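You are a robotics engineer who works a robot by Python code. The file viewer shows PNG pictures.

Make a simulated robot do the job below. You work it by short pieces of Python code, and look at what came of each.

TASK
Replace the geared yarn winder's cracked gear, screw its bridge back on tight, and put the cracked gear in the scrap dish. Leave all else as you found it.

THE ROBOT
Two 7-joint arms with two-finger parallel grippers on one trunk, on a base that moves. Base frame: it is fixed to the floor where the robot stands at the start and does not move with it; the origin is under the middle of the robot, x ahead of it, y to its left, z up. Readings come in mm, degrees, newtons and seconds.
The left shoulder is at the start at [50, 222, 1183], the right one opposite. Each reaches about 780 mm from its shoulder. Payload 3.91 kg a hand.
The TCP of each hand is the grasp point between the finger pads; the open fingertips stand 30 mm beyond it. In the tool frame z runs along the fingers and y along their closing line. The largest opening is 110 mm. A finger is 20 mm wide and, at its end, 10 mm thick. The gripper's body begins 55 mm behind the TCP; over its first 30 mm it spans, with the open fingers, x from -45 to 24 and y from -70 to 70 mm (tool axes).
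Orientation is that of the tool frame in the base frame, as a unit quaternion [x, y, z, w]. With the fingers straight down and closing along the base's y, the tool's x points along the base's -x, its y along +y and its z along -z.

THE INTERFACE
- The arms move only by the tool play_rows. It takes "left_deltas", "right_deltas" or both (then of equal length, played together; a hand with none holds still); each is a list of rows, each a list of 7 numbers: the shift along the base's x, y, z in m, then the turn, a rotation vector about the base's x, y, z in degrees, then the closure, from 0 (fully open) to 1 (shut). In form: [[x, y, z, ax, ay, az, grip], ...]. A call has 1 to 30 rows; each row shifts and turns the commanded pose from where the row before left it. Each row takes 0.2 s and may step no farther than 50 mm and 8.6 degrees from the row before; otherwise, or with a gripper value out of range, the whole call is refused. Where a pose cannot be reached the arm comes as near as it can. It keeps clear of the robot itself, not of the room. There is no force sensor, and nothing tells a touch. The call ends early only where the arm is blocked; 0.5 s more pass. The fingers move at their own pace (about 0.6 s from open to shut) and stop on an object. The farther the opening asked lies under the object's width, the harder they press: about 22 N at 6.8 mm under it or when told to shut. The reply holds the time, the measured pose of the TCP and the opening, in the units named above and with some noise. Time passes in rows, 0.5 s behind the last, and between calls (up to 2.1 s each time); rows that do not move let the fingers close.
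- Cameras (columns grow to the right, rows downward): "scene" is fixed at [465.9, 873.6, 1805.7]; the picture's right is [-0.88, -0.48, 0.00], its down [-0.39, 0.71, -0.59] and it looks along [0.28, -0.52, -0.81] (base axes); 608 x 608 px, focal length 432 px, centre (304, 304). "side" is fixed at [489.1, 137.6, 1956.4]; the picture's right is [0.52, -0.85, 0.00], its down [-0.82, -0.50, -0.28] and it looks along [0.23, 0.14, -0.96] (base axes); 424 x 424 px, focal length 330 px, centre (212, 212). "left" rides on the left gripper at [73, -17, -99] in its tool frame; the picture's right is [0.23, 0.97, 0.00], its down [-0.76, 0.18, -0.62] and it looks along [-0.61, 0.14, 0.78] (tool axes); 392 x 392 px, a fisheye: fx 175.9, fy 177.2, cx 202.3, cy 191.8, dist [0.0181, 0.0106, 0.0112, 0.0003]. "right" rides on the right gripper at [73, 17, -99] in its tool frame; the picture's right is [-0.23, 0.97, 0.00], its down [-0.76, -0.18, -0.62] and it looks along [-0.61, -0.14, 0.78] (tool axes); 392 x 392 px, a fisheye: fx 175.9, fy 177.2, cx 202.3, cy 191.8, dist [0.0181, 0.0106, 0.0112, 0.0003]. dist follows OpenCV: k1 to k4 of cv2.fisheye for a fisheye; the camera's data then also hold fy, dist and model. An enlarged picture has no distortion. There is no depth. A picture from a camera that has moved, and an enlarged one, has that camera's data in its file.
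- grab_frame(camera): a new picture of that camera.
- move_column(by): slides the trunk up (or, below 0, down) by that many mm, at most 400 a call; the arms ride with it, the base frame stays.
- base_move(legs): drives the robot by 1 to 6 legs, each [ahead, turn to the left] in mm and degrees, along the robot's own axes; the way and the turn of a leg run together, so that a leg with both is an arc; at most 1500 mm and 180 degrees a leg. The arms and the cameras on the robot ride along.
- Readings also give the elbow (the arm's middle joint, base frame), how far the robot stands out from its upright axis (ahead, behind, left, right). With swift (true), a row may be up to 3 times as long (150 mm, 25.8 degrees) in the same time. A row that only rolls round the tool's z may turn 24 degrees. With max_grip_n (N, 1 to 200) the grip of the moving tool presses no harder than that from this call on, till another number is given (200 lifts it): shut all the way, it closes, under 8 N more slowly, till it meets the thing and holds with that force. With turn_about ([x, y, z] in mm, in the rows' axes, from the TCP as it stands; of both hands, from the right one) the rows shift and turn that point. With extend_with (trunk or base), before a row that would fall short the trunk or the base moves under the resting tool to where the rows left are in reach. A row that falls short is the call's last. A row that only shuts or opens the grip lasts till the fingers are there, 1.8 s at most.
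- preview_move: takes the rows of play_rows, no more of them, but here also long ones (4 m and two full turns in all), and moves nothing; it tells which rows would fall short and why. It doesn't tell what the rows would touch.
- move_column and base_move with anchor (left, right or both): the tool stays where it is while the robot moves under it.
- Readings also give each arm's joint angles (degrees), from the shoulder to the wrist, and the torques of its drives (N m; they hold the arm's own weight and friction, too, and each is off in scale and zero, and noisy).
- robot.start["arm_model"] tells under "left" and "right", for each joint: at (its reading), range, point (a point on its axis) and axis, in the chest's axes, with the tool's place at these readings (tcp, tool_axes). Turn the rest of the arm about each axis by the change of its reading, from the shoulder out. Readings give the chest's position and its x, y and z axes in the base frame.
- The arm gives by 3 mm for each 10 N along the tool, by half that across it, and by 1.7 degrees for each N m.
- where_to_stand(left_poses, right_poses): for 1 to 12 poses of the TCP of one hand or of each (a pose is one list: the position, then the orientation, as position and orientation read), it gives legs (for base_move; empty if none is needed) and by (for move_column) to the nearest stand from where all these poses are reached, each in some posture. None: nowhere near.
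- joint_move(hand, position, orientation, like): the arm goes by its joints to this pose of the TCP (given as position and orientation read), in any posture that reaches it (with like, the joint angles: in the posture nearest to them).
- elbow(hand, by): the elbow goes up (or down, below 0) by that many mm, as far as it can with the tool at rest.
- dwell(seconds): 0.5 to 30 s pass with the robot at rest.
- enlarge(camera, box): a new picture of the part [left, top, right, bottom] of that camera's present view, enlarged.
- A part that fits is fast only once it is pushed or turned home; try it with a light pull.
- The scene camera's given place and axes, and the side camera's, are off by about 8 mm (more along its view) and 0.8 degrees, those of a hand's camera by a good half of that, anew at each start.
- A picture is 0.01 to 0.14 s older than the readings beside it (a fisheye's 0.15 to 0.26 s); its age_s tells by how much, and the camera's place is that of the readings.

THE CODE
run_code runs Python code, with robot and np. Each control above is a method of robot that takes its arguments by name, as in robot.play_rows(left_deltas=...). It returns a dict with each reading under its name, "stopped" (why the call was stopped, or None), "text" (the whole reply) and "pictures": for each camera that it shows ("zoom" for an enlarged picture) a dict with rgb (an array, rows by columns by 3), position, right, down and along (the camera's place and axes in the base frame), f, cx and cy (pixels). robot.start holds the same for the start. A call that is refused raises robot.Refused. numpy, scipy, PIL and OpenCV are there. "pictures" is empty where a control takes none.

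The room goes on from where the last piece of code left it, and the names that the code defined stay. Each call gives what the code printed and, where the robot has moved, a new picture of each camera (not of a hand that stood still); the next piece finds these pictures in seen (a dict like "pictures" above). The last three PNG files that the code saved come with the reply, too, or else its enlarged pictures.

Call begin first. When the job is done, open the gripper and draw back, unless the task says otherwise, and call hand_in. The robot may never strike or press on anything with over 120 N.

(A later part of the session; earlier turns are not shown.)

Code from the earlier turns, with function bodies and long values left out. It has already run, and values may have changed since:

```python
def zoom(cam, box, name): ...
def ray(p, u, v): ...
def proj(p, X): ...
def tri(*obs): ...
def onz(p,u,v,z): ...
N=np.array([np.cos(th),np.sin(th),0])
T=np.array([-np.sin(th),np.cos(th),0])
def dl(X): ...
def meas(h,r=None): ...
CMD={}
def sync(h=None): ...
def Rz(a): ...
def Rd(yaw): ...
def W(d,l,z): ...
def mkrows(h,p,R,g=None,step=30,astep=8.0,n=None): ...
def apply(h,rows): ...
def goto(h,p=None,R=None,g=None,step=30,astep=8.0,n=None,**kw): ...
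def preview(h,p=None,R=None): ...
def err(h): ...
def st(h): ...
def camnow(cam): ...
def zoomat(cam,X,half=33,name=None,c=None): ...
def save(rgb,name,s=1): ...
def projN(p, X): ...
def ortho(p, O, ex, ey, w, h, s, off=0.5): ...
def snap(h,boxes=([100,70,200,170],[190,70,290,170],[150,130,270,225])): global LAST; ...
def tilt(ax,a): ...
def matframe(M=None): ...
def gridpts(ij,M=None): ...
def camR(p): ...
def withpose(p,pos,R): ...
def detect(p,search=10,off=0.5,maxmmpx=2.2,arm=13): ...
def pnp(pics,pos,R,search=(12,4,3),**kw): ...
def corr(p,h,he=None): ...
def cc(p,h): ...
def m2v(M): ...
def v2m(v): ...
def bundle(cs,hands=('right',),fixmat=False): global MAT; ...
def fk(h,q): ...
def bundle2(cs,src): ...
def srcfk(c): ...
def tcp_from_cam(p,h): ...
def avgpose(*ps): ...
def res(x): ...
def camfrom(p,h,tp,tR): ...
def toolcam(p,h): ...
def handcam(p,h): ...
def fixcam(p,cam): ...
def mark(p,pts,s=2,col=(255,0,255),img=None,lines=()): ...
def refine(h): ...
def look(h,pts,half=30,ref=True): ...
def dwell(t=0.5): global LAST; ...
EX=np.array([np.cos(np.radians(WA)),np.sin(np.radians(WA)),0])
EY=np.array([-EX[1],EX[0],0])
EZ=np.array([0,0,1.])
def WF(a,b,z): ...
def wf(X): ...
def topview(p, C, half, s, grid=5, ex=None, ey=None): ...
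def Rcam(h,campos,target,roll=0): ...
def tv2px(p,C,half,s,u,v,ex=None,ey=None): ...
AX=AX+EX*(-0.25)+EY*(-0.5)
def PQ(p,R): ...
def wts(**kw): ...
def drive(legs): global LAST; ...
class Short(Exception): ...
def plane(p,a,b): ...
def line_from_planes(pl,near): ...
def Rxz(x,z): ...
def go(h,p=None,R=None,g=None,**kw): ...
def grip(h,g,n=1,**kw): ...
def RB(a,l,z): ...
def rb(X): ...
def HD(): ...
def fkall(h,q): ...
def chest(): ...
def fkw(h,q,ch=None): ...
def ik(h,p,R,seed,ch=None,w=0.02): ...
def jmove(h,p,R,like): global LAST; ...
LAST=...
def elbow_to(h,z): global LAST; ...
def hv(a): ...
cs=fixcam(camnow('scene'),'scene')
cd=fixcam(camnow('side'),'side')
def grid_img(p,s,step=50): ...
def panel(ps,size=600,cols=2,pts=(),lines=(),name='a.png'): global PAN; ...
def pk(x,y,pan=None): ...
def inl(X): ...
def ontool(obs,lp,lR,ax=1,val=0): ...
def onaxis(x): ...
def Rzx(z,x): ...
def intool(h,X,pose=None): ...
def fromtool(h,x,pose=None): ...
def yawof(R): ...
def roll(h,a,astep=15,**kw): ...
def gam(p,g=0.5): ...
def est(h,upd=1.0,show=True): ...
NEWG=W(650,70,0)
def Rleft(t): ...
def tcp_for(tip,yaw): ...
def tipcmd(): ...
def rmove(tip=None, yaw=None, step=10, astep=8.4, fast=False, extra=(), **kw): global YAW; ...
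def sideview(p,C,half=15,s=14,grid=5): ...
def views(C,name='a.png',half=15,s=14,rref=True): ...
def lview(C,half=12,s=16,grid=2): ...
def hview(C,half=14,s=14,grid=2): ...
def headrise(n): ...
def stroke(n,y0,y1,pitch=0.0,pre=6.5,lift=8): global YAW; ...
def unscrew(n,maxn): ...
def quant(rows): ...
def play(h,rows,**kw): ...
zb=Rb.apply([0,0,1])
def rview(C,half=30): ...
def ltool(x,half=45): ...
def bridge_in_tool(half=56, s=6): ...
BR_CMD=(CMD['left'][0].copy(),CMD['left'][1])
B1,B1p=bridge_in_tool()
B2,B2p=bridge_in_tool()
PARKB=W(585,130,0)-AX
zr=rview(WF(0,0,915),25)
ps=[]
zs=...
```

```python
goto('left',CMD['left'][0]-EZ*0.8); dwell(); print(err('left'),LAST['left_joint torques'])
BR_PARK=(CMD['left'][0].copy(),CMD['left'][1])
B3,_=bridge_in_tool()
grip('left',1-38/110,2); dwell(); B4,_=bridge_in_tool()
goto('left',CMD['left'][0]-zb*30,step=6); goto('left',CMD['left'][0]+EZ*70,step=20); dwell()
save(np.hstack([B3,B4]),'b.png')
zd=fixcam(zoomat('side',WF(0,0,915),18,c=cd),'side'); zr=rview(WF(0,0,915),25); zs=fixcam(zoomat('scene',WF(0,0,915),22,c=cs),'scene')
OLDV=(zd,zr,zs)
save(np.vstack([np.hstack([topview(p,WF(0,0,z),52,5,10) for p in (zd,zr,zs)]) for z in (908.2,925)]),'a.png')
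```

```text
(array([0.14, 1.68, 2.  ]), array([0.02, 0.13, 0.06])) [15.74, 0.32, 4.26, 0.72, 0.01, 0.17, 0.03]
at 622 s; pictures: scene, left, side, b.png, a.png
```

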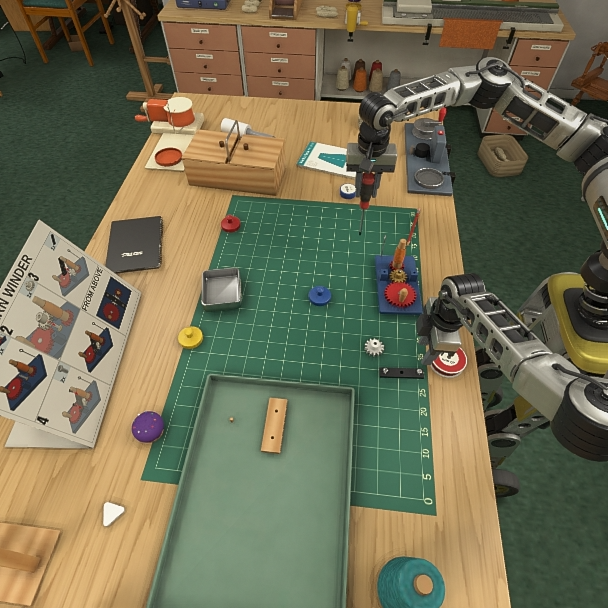

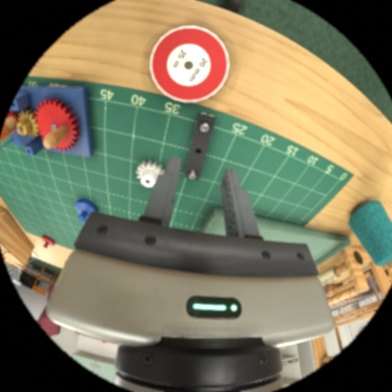

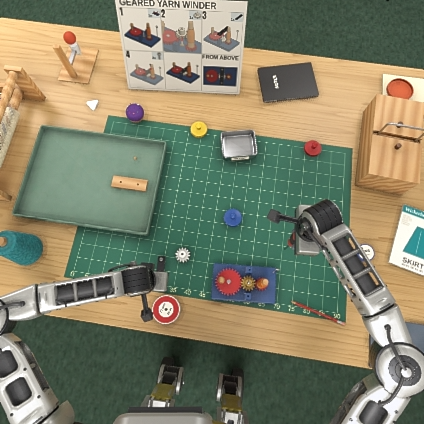

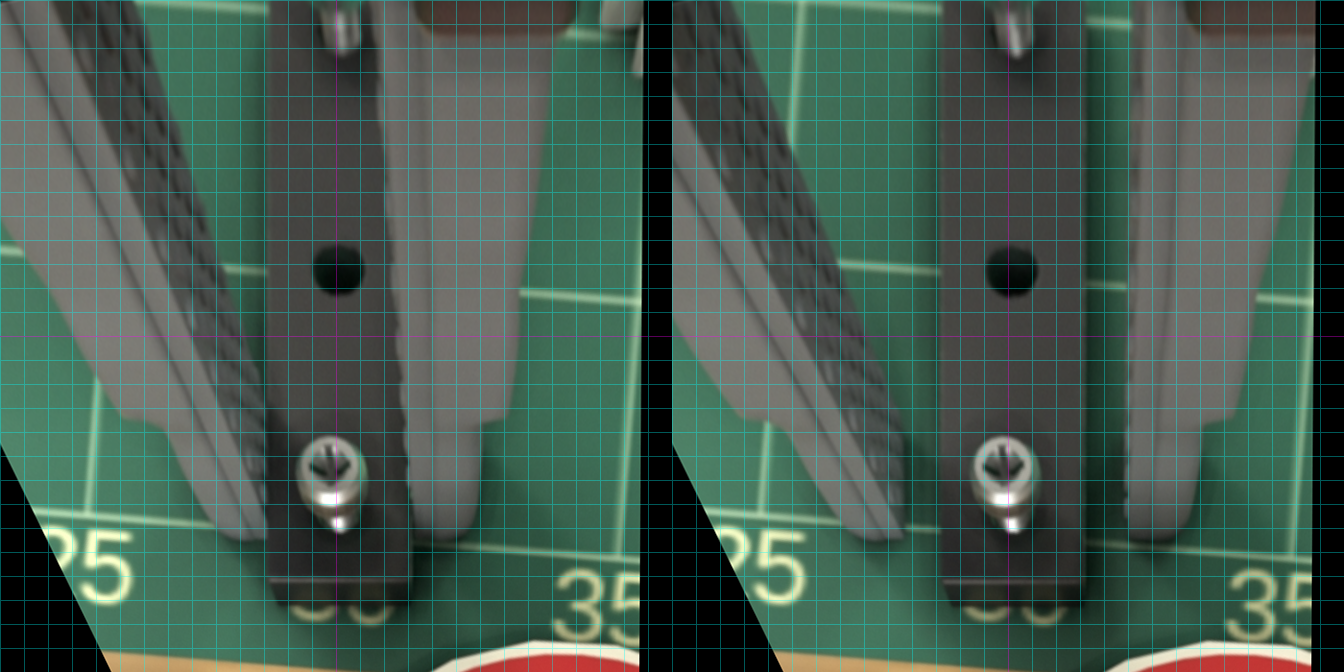

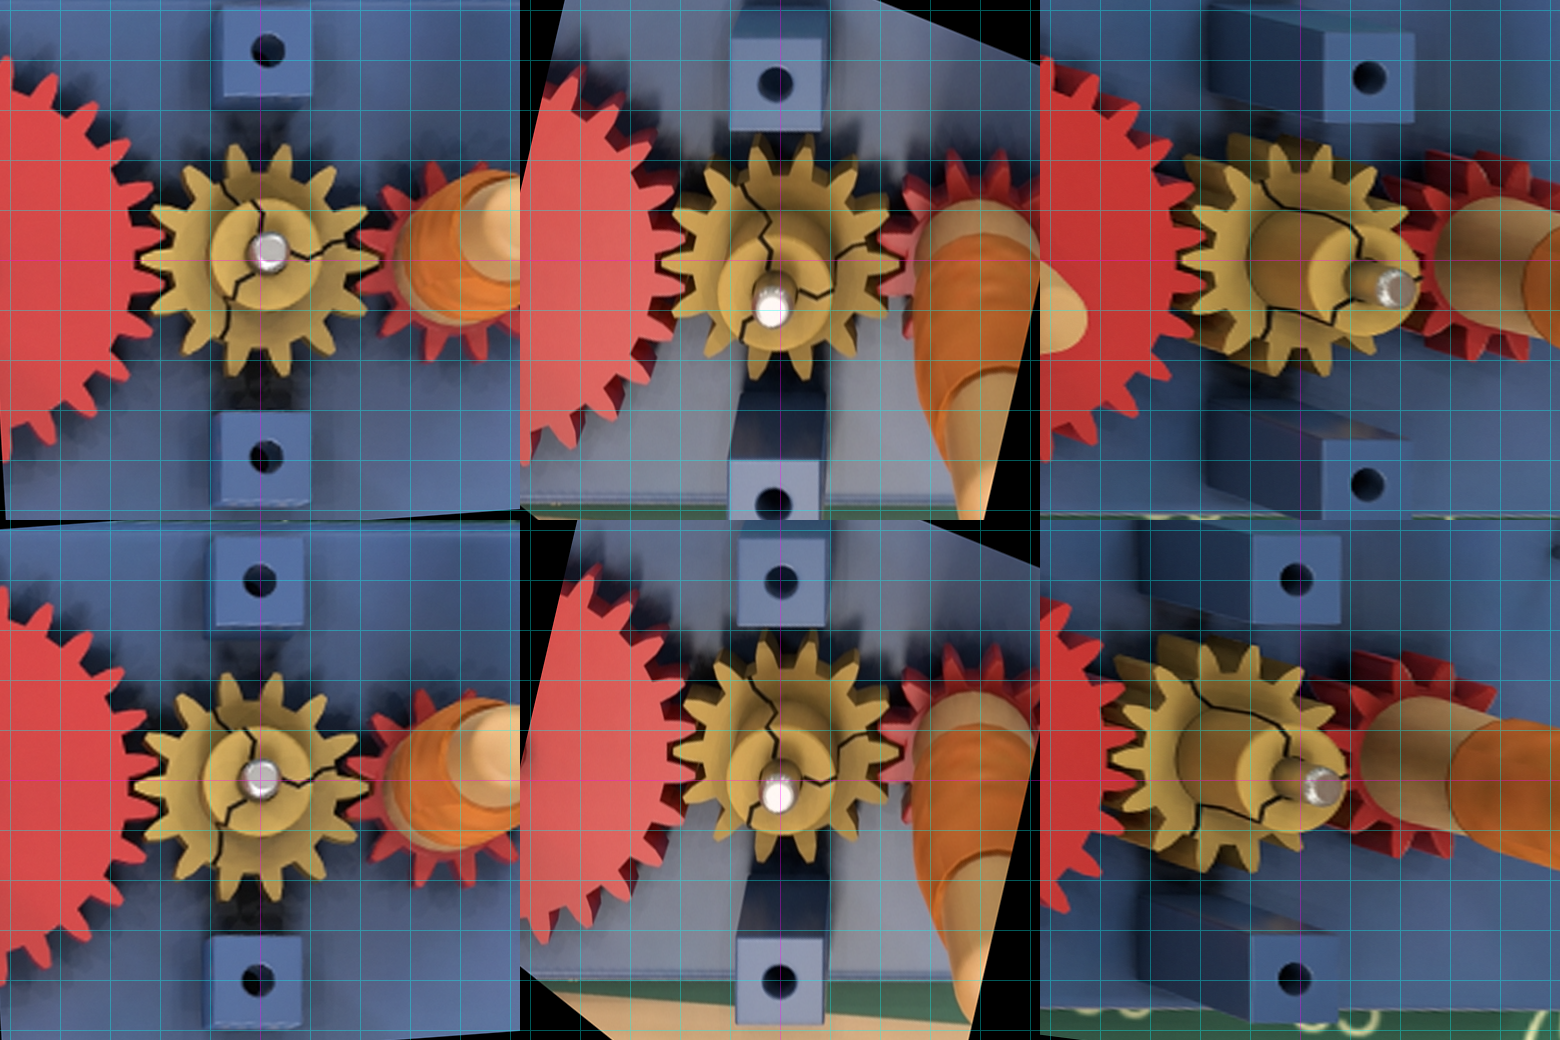

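```python
Rg2=Rleft(15); zg2=Rg2.apply([0,0,1])
def gear_tcp(C,ztop): return np.array([C[0],C[1],ztop+3.7])-EY*1.6-zg2*30
PG=gear_tcp(AX,908.2)
go('left',WF(0,130,1050),Rg2,g=1-29.5/110,step=15)
go('left',PG+EZ*70+EY*30,step=12); go('left',PG+EZ*30,step=8); est('left',0); st('left')
def gear_in_tool(z=923.2,half=32,s=10):
    p=ltool([0,0,28],45); pw=camfrom(p,'left',PG,Rg2); return topview(pw,WF(0,0,z),half,s,4), pw
go('left',PG+EZ*12,step=4); dwell()
p=ltool([0,0,35],45); pw=camfrom(p,'left',PG+EZ*12,Rg2)
zr=rview(WF(0,0,925),25)
save(np.hstack([topview(pw,WF(0,0,923.2),32,10,4),mark(zr,[],640/392)[:640,:640]]),'a.png')
```

```text
est left n 1 off [ 0.09 -0.    1.73] rot [ 0.06 -0.24  0.12] reading off [0.14 0.48 0.9 ]
left pos [604.7  88.3 971.6] dl [ 593.75 -144.65  971.6 ] err [0.14 0.48 0.9 ] [ 0.12 -0.26  0.08] open 29.5 q [84.8, 2.0, -100.2, 76.4, 90.3, -63.8, -11.7] tq [18.16, -0.46, 4.52, 0.61, 0.07, 0.41, 0.03]
at 632 s; pictures: scene, left, side, a.png
```

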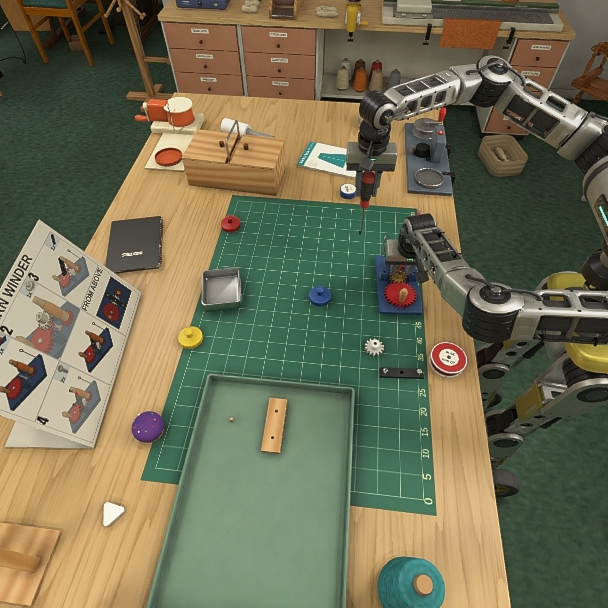

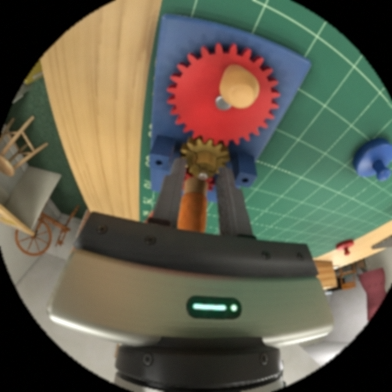

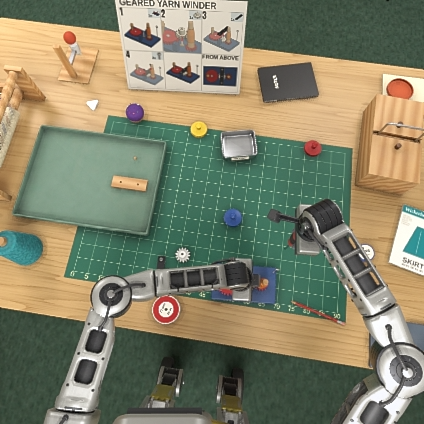

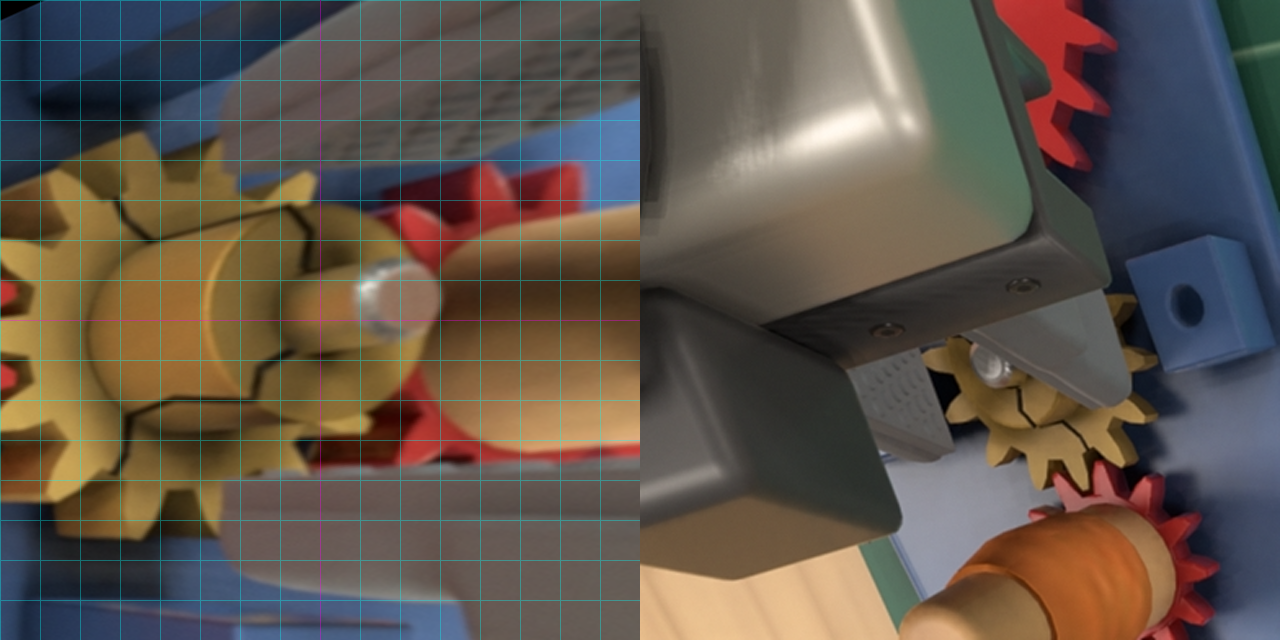

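```python
goto('left',CMD['left'][0]+EX*0.8); goto('left',CMD['left'][0]-EZ*12,step=3); dwell(); st('left')
Ga,_=gear_in_tool()
grip('left',1.0,2); dwell(); st('left'); GEAR_CMD=(CMD['left'][0].copy(),CMD['left'][1])
Gb,Gbp=gear_in_tool()
for dz in (4,8,12,14):
    goto('left',CMD['left'][0]+EZ*dz,step=2); print(err('left'),LAST['left_joint torques'])
    if err('left')[0][2]<-3: break
dwell(); Gc,Gcp=gear_in_tool(); zr=rview(WF(0,0,925),25); GEAR_UP=CMD['left'][0].copy()
save(np.vstack([np.hstack([Ga,Gb]),np.hstack([Gc,mark(zr,[],640/392)[:640,:640]])]),'a.png')
```

```text
left pos [604.6  89.1 941.3] dl [ 593.95 -143.88  941.3 ] err [-0.66  0.88  0.6 ] [ 0.12 -0.26  0.08] open 29.5 q [81.3, 1.3, -101.6, 74.0, 88.0, -61.5, -12.9] tq [18.86, -0.58, 4.47, 0.59, 0.09, 0.38, 0.04]
left pos [604.6  89.  941.3] dl [ 593.92 -143.97  941.3 ] err [-0.66  0.78  0.6 ] [ 0.02 -0.22  0.01] open 20.2 q [81.3, 1.3, -101.6, 74.0, 88.0, -61.5, -12.9] tq [18.89, -0.15, 4.76, 0.67, 0.06, 0.39, 0.03]
(array([ 0.14,  1.18, -0.1 ]), array([ 0.02, -0.22,  0.01])) [19.47, -0.09, 4.71, 0.77, 0.04, 0.43, 0.12]
(array([-0.46,  0.78,  1.3 ]), array([ 0.02, -0.22,  0.01])) [19.7, 0.03, 4.88, 0.74, 0.13, 0.29, 0.04]
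(array([0.54, 0.48, 0.  ]), array([-0.08, -0.14,  0.15])) [19.54, 0.18, 4.94, 0.68, 0.09, 0.41, 0.05]
(array([0.14, 0.38, 0.7 ]), array([ 0.02, -0.22,  0.01])) [19.3, 0.15, 4.98, 0.68, 0.13, 0.25, 0.0]
at 641 s; pictures: scene, left, side, a.png
```

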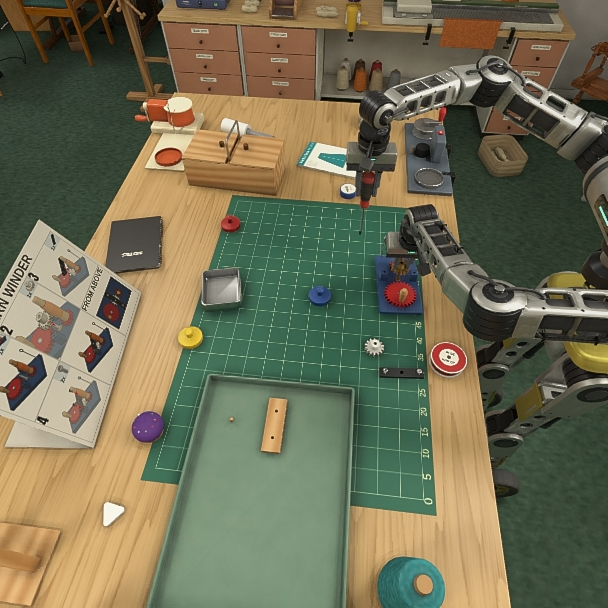

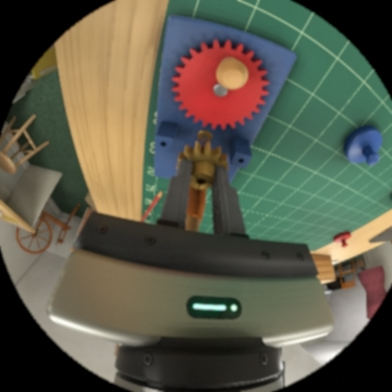

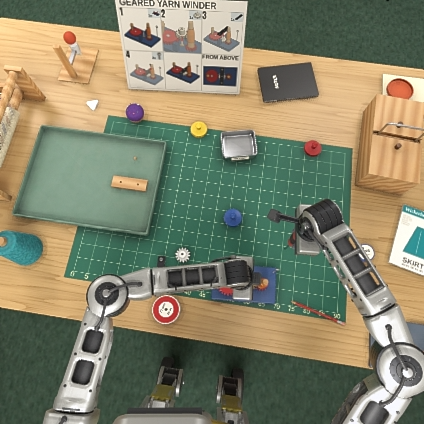

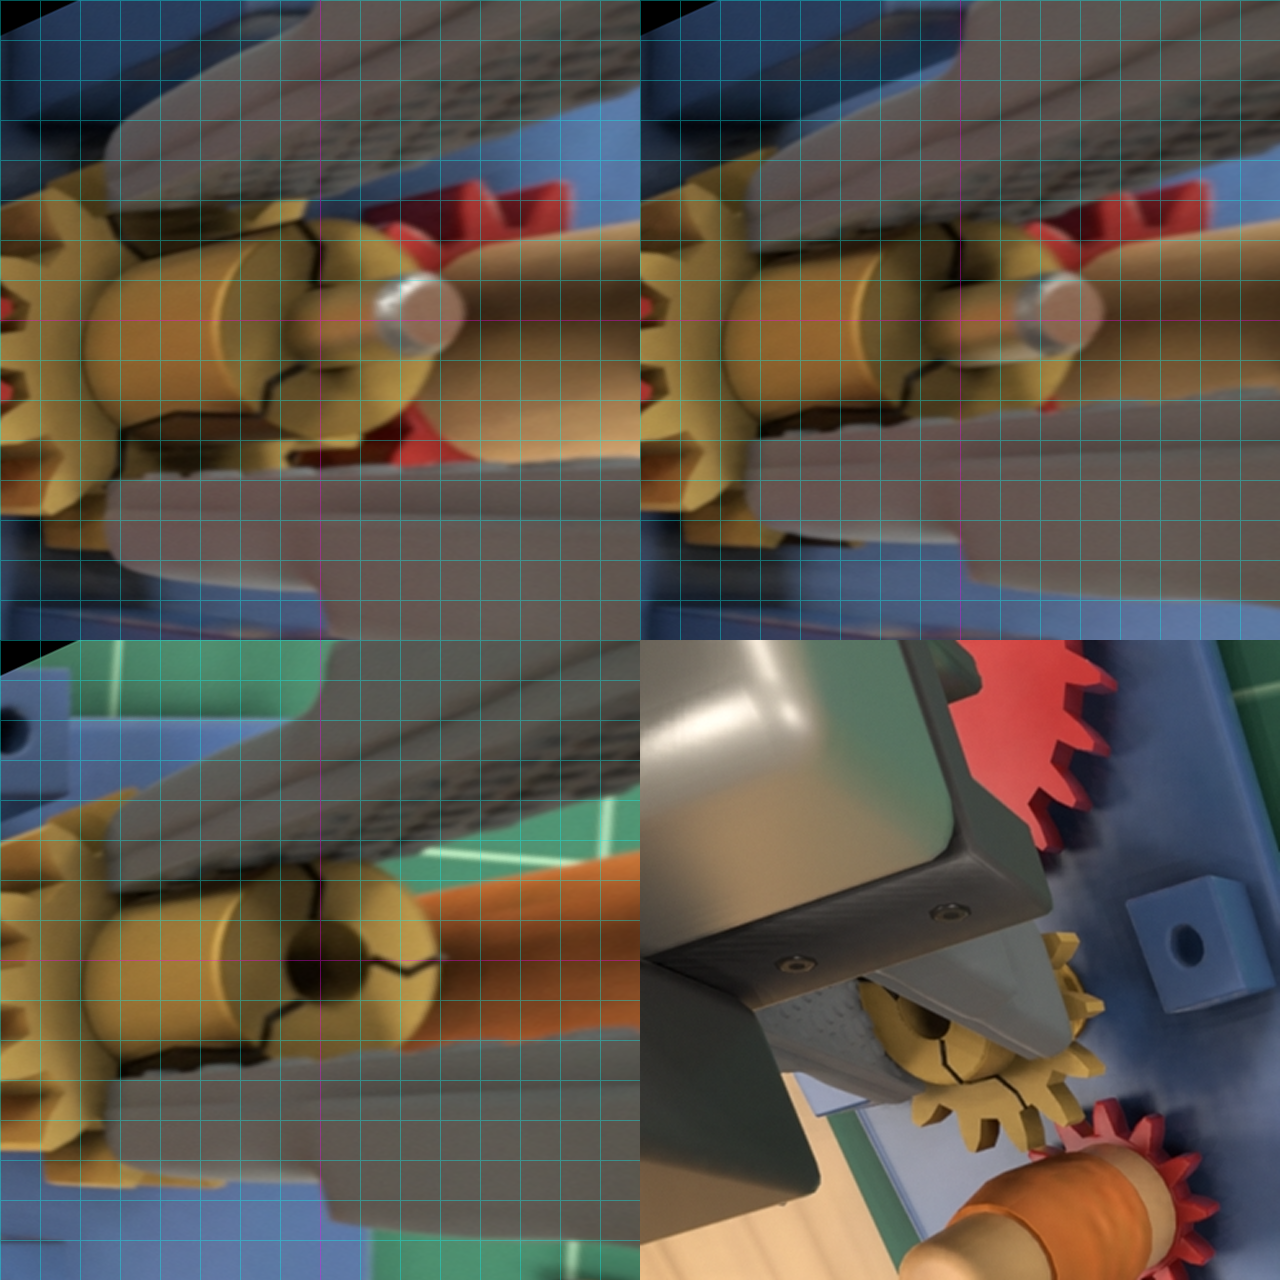

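```python
goto('left',GEAR_UP+EY*20+EZ*8,step=5); goto('left',GEAR_UP+EY*30+EZ*45,step=10)
OLDG=W(735,50,0); dP=OLDG-AX; dP[2]=0
goto('left',GEAR_UP+EZ*45+dP,step=20); goto('left',GEAR_CMD[0]+dP+EZ*(-18.4+6),step=12); est('left',0)
goto('left',GEAR_CMD[0]+dP+EZ*(-18.4-0.7),step=1.5); dwell(); st('left')
grip('left',1-38/110,2); goto('left',CMD['left'][0]+EZ*30,step=8); goto('left',CMD['left'][0]+EZ*90+T*60-N*60,step=25); dwell()
zd=fixcam(zoomat('side',NEWG+EZ*890,14,c=cd),'side'); zs=fixcam(zoomat('scene',NEWG+EZ*890,16,c=cs),'scene')
zr=rview(WF(0,0,915),25); zd2=fixcam(zoomat('side',WF(0,0,915),18,c=cd),'side')
NV=(zd,zs)
save(np.vstack([np.hstack([topview(p,NEWG+EZ*889.8,32,9,4) for p in (zd,zs)]),np.hstack([topview(p,WF(0,0,908.2),32,9,4) for p in (zd2,zr)])]),'a.png')
```

```text
est left n 7 off [0.95 0.15 2.84] rot [ 0.   -0.18  0.14] reading off [ 0.94 -0.12  2.4 ]
left pos [659.9 326.8 921.5] dl [734.27  55.8  921.5 ] err [-0.66 -0.32 -0.1 ] [ 0.02 -0.22  0.01] open 20.2 q [75.3, 14.2, -89.5, 45.4, 94.8, -69.1, -57.6] tq [22.12, 0.42, 3.46, 0.94, 0.18, 0.25, 0.03]
at 657 s; pictures: scene, left, side, a.png
```

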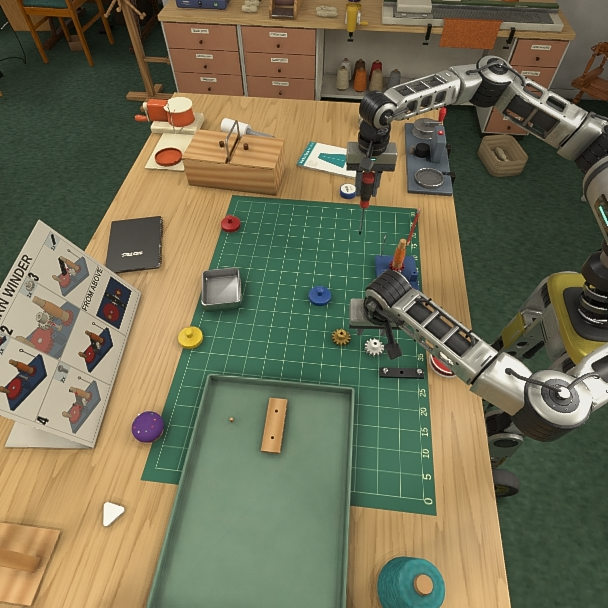

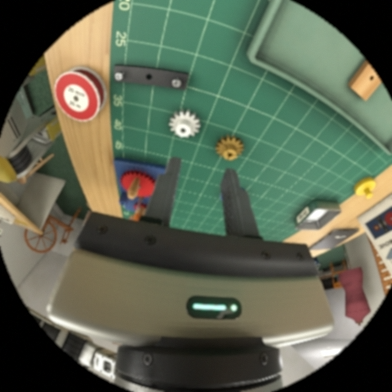

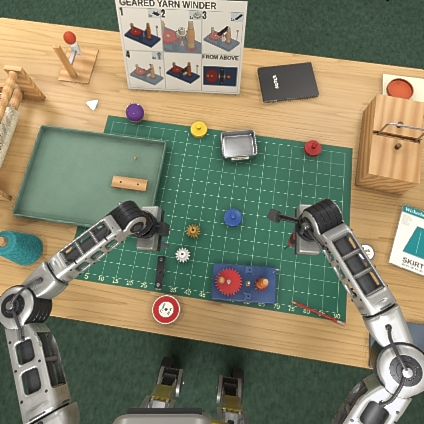

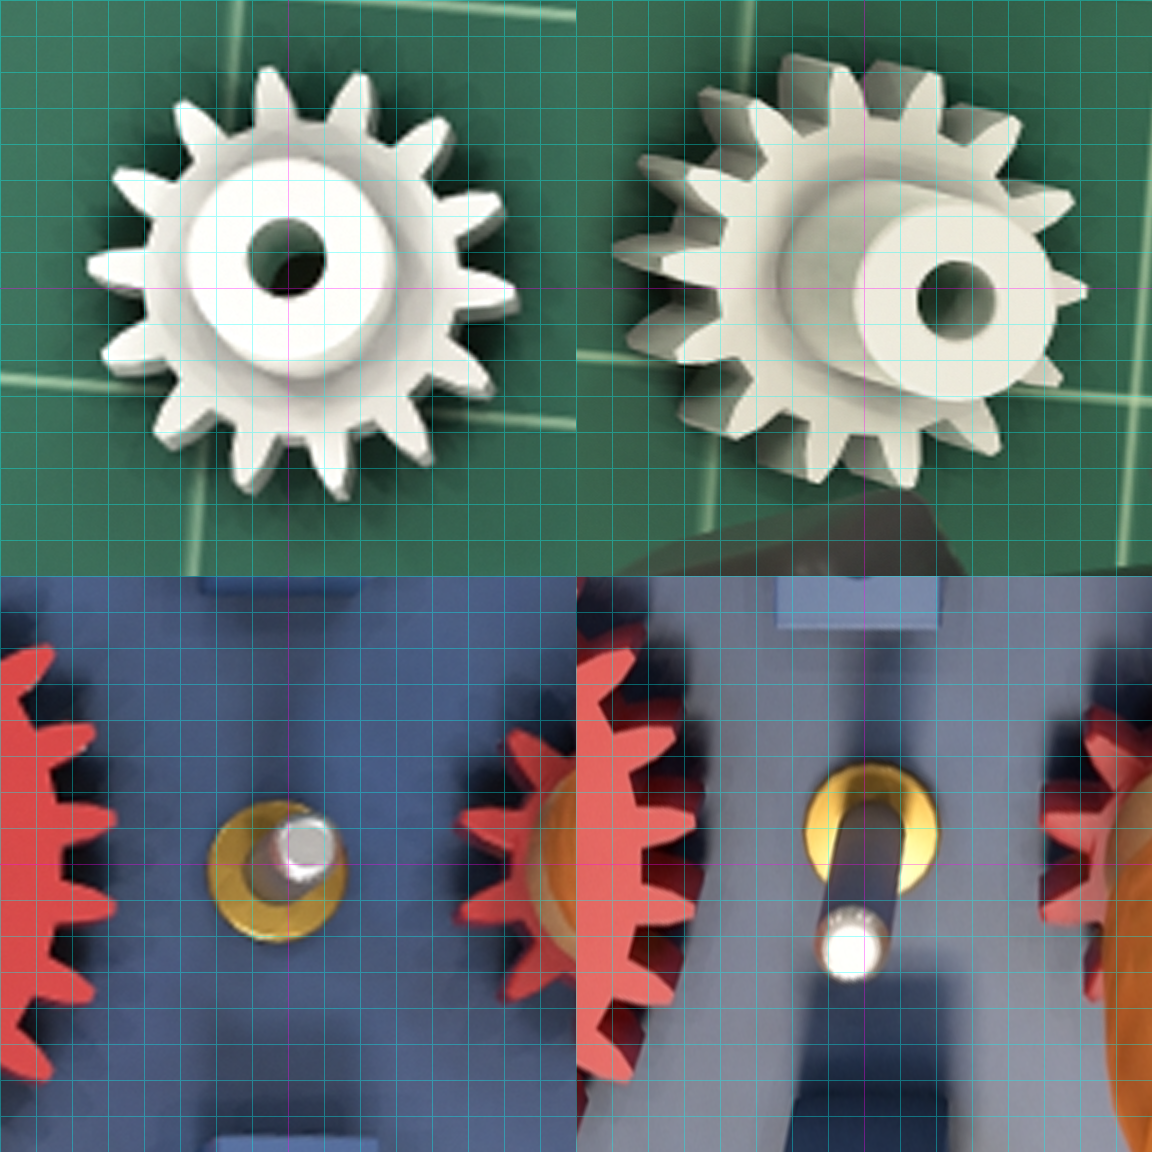

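```python
NEWC=NEWG+EX*1.1-EY*1.35
rel=GEAR_CMD[0]-AX
Pn=NEWC+Rz(-3.9).apply(rel)+EZ*(-18.4); Rn=Rz(-3.9)*GEAR_CMD[1]
goto('left',Pn+EZ*60,Rn,g=1-34/110,step=15); goto('left',Pn+EZ*14,step=8); goto('left',Pn,step=3); dwell(); est('left',0)
Na,Nap=gear_in_tool()
def gear_in_tool2(z=908.2,half=36,s=9,c=0):
    p=ltool([0,0,33],55); pw=camfrom(p,'left',PG,Rg2); return topview(pw,WF(0,c,z),half,s,4), pw
Nb,_=gear_in_tool2()
save(np.vstack([np.hstack([Gc,Na]),np.hstack([topview(Gcp,WF(0,0,908.2),32,10,4),topview(Nap,WF(0,0,908.2),32,10,4)])]),'a.png')
```

```text
est left n 3 off [-0.41  0.71  0.7 ] rot [ 0.05 -0.01 -0.08] reading off [-0.96  0.08  0.3 ]
at 663 s; pictures: scene, left, side, a.png
```

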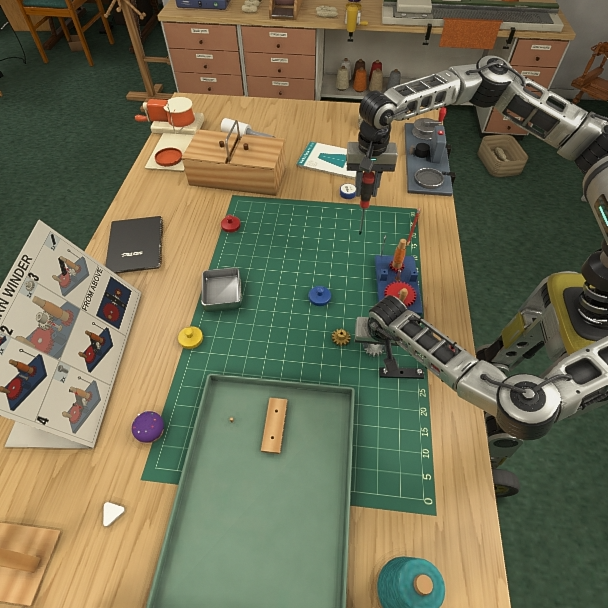

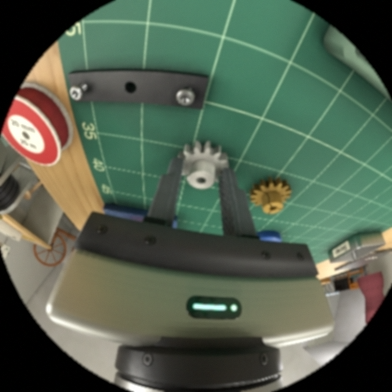

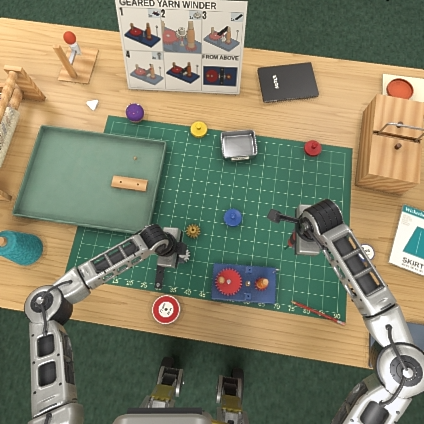

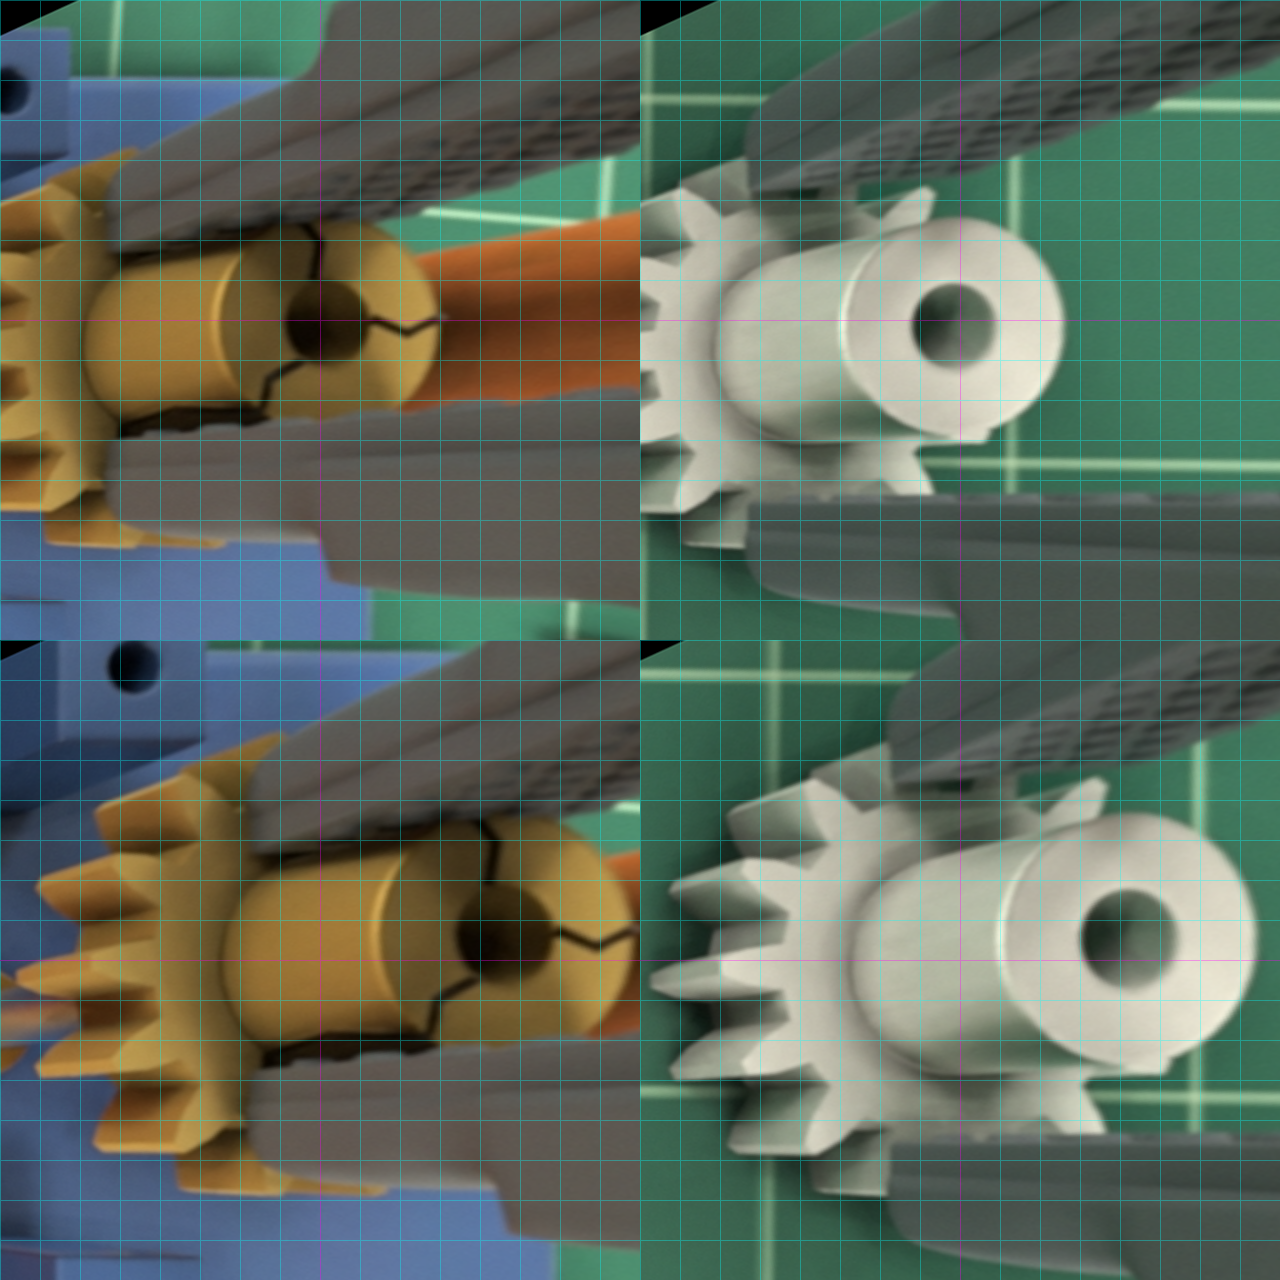

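```python
goto('left',CMD['left'][0]-EZ*0.6+EY*0.5-EX*0.4); grip('left',1.0,2); dwell(); st('left')
goto('left',CMD['left'][0]+EZ*20,step=5); goto('left',CMD['left'][0]+EZ*85,GEAR_CMD[1],step=15)
goto('left',GEAR_UP+EY*30+EZ*45,step=20); goto('left',GEAR_UP+EY*12+EZ*6,step=8); goto('left',GEAR_UP+EY*3+EZ*1,step=3); dwell(); st('left')
Nc,Ncp=gear_in_tool()
zr=rview(WF(0,0,925),25)
save(np.vstack([np.hstack([Gc,Nc]),np.hstack([topview(Gcp,WF(0,8,908.2),32,10,4),topview(Ncp,WF(0,8,908.2),32,10,4)])]),'a.png')
```

```text
left pos [576.  312.4 921. ] dl [651.09  73.88 921.  ] err [ 0.34 -1.12 -0.7 ] [ 0.    0.01 -0.06] open 20.5 q [71.9, 31.7, -88.1, 79.0, 86.9, -68.6, -44.6] tq [18.68, 0.92, 4.45, 1.32, 0.17, 0.19, 0.01]
left pos [603.8  90.4 980.1] dl [ 593.7  -142.37  980.1 ] err [-0.06 -0.52  0.4 ] [-0.   -0.09 -0.26] open 20.5 q [77.2, 3.2, -87.6, 77.4, 80.3, -74.0, -12.6] tq [19.04, -0.3, 4.82, 1.22, 0.08, 0.38, 0.02]
at 674 s; pictures: scene, left, side, a.png
```

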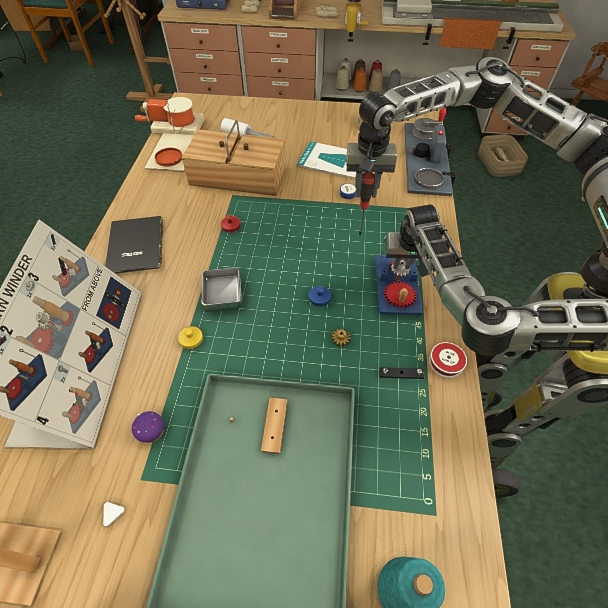

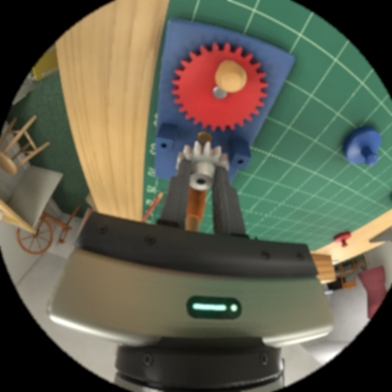

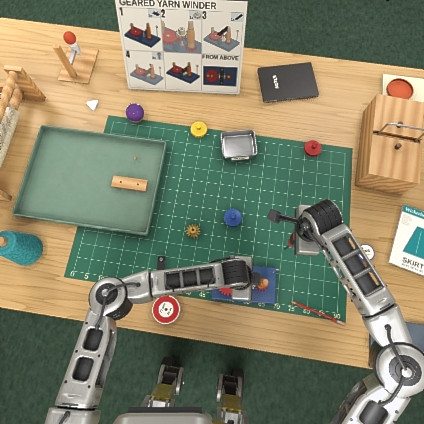

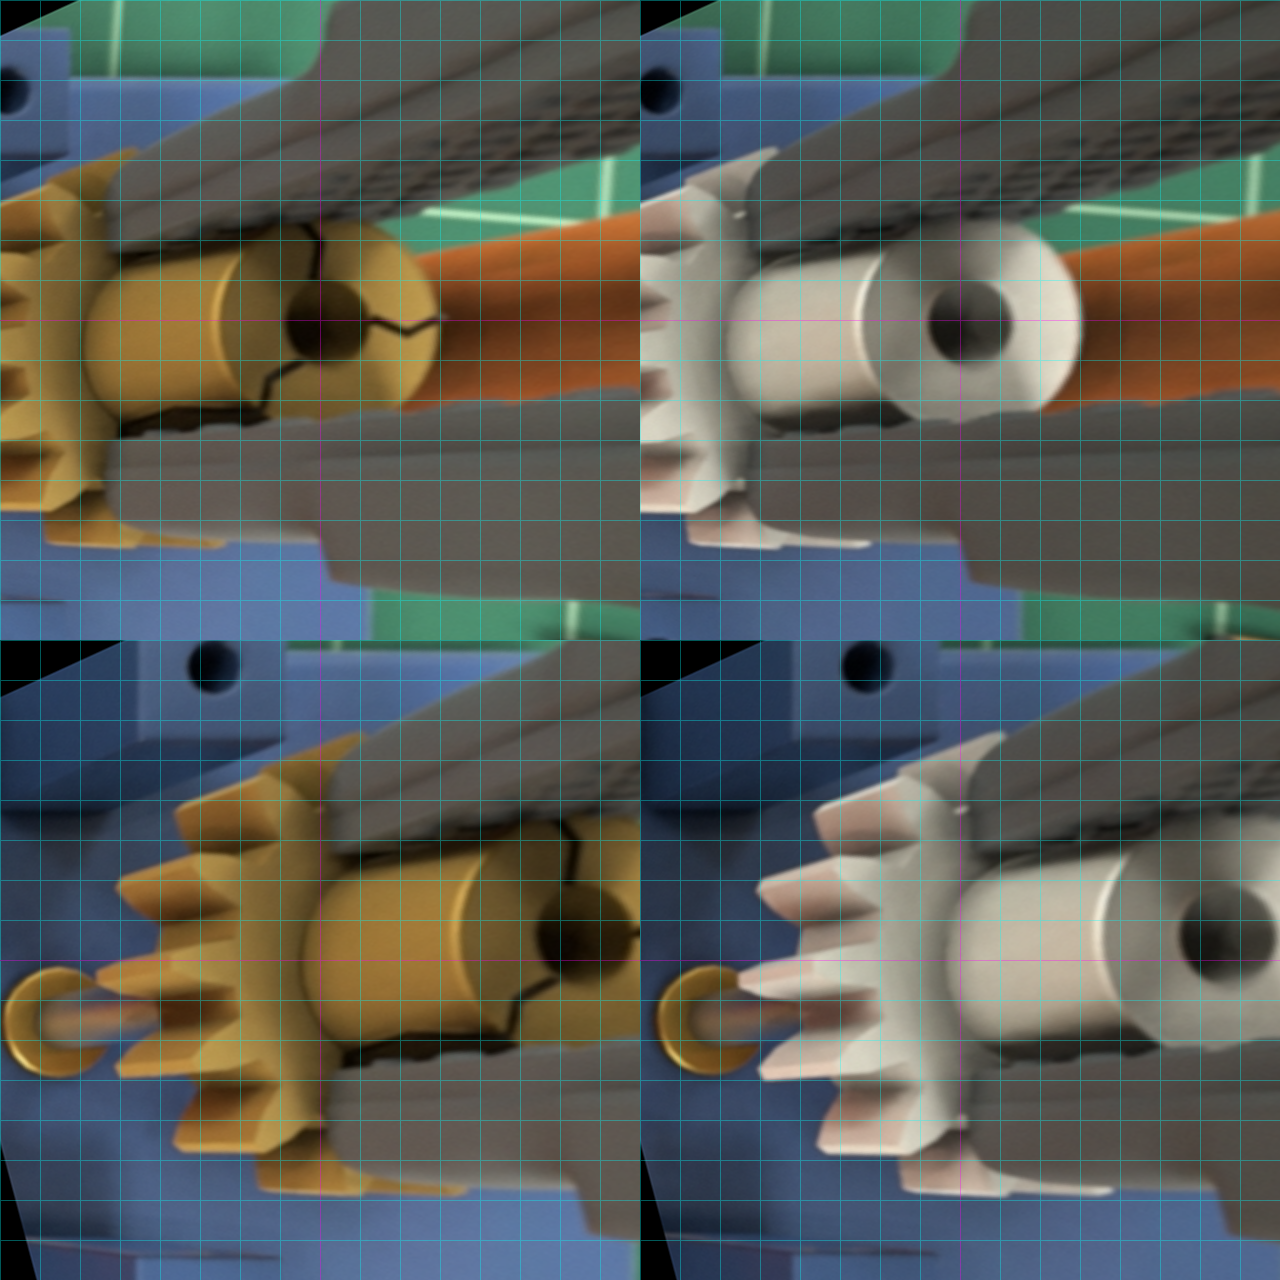

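```python
goto('left',GEAR_UP+EY*0.2,step=2); dwell(); ps=[]
base_t=LAST['left_joint torques'][0]
for dz in (4,2,2,4,8):
    goto('left',CMD['left'][0]-EZ*dz,step=1); dwell()
    print(round(CMD['left'][0][2]-GEAR_CMD[0][2],1),err('left'),LAST['left_joint torques'])
    if err('left')[0][2]>2.8 or LAST['left_joint torques'][0]<base_t-2.5: print('resist'); break
Nd,Ndp=gear_in_tool(); zr=rview(WF(0,0,925),25)
save(np.hstack([Nd,mark(zr,[],640/392)[:640,:640]]),'a.png')
```

```text
34.0 (array([0.14, 0.68, 1.1 ]), array([-0.  , -0.09, -0.26])) [18.73, -0.73, 4.68, 1.38, 0.09, 0.35, 0.04]
32.0 (array([-0.66,  1.18,  0.7 ]), array([-0.  , -0.09, -0.26])) [18.21, -0.98, 4.69, 1.24, 0.05, 0.43, 0.02]
30.0 (array([-0.16,  0.38, -0.7 ]), array([-0.  , -0.09, -0.26])) [19.06, -1.32, 4.68, 1.18, 0.01, 0.61, 0.04]
26.0 (array([-1.36,  0.68,  0.5 ]), array([-0.  , -0.09, -0.26])) [18.58, -0.58, 4.72, 1.33, 0.07, 0.43, 0.02]
18.0 (array([0.94, 0.98, 1.  ]), array([-0.  , -0.09, -0.26])) [18.98, -0.61, 4.75, 1.3, 0.11, 0.42, 0.04]
at 683 s; pictures: scene, left, side, a.png
```

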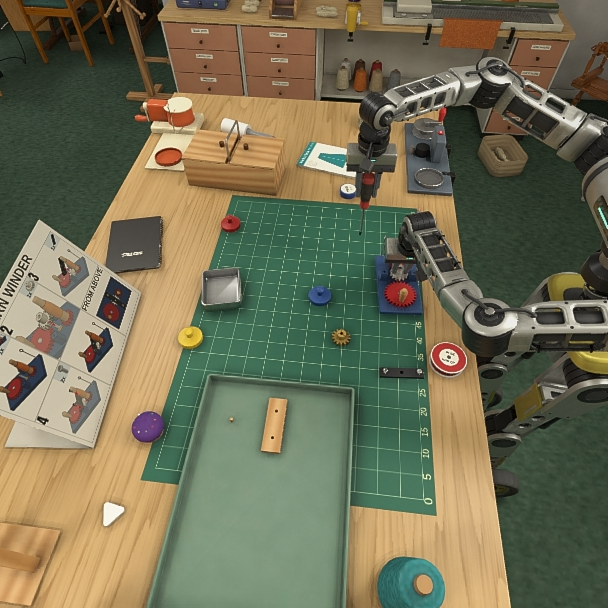

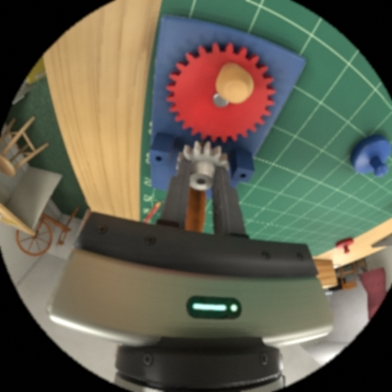

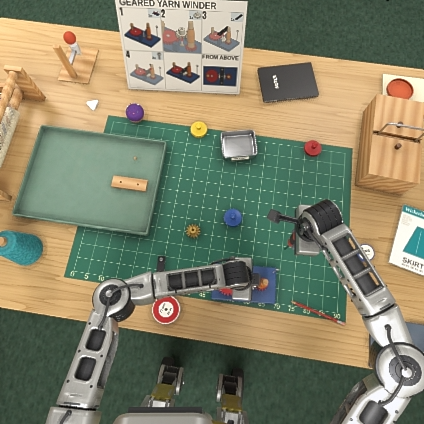

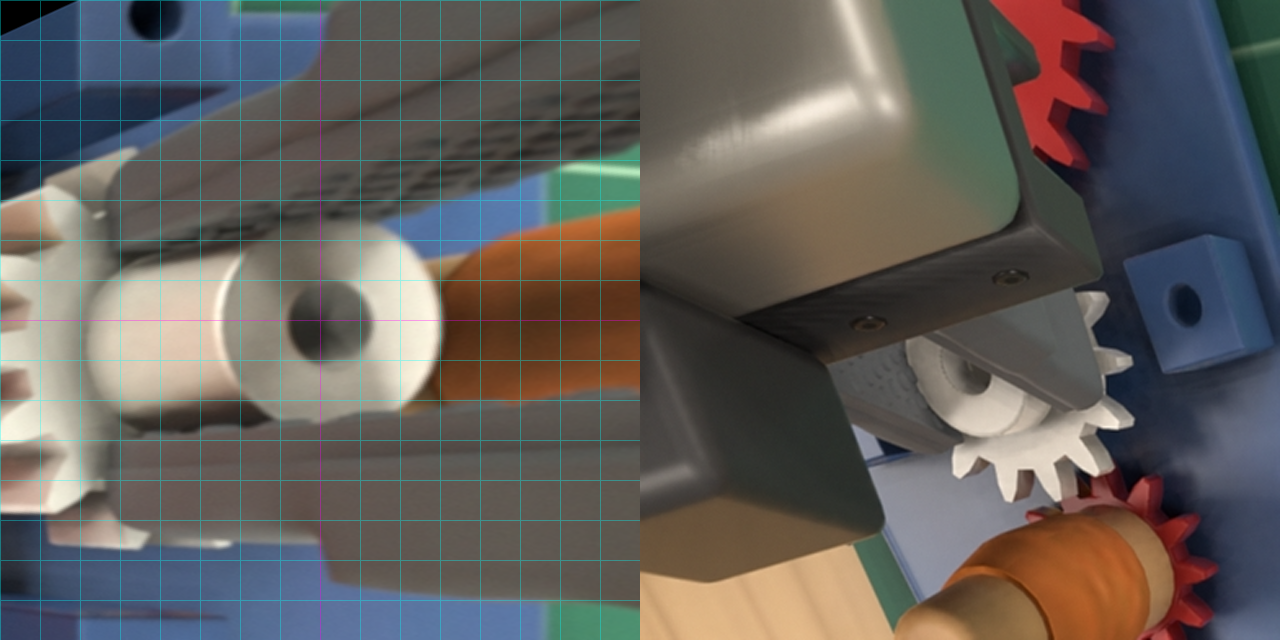

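```python
for dz in (6,3,3,4,2,1.5):
    goto('left',CMD['left'][0]-EZ*dz,step=1); dwell()
    print(round(CMD['left'][0][2]-GEAR_CMD[0][2],1),err('left'),LAST['left_joint torques'])
    if err('left')[0][2]>3.2 or LAST['left_joint torques'][0]<base_t-2.5: print('resist'); break
Nd,Ndp=gear_in_tool(); zr=rview(WF(0,0,915),25)
save(np.vstack([np.hstack([Gb,Nd]),np.hstack([topview(Ndp,WF(0,8,908.2),32,10,4),mark(zr,[],640/392)[:640,:640]])]),'a.png')
```

```text
12.0 (array([0.44, 1.18, 0.9 ]), array([-0.16, -0.13, -0.27])) [18.46, -0.56, 4.8, 1.44, 0.09, 0.35, 0.03]
9.0 (array([-0.06, -0.32,  1.5 ]), array([-0.  , -0.09, -0.26])) [18.81, -1.26, 4.53, 1.53, 0.05, 0.43, 0.03]
6.0 (array([-0.26,  0.88, -0.3 ]), array([-0.  , -0.09, -0.26])) [18.82, -1.44, 4.61, 1.29, 0.08, 0.42, 0.04]
2.0 (array([-0.36,  1.38, -0.6 ]), array([ 0.06,  0.01, -0.27])) [18.97, -1.54, 4.88, 0.91, -0.21, 1.29, 0.03]
0.0 (array([-0.26,  0.38, -0.6 ]), array([-0.  , -0.09, -0.26])) [18.4, -1.75, 4.65, 1.62, 0.04, 1.09, 0.02]
-1.5 (array([-0.26,  0.38,  0.9 ]), array([-0.  , -0.09, -0.26])) [16.49, -1.57, 4.16, 1.18, 0.04, 1.11, 0.0]
at 692 s; pictures: scene, left, side, a.png
```

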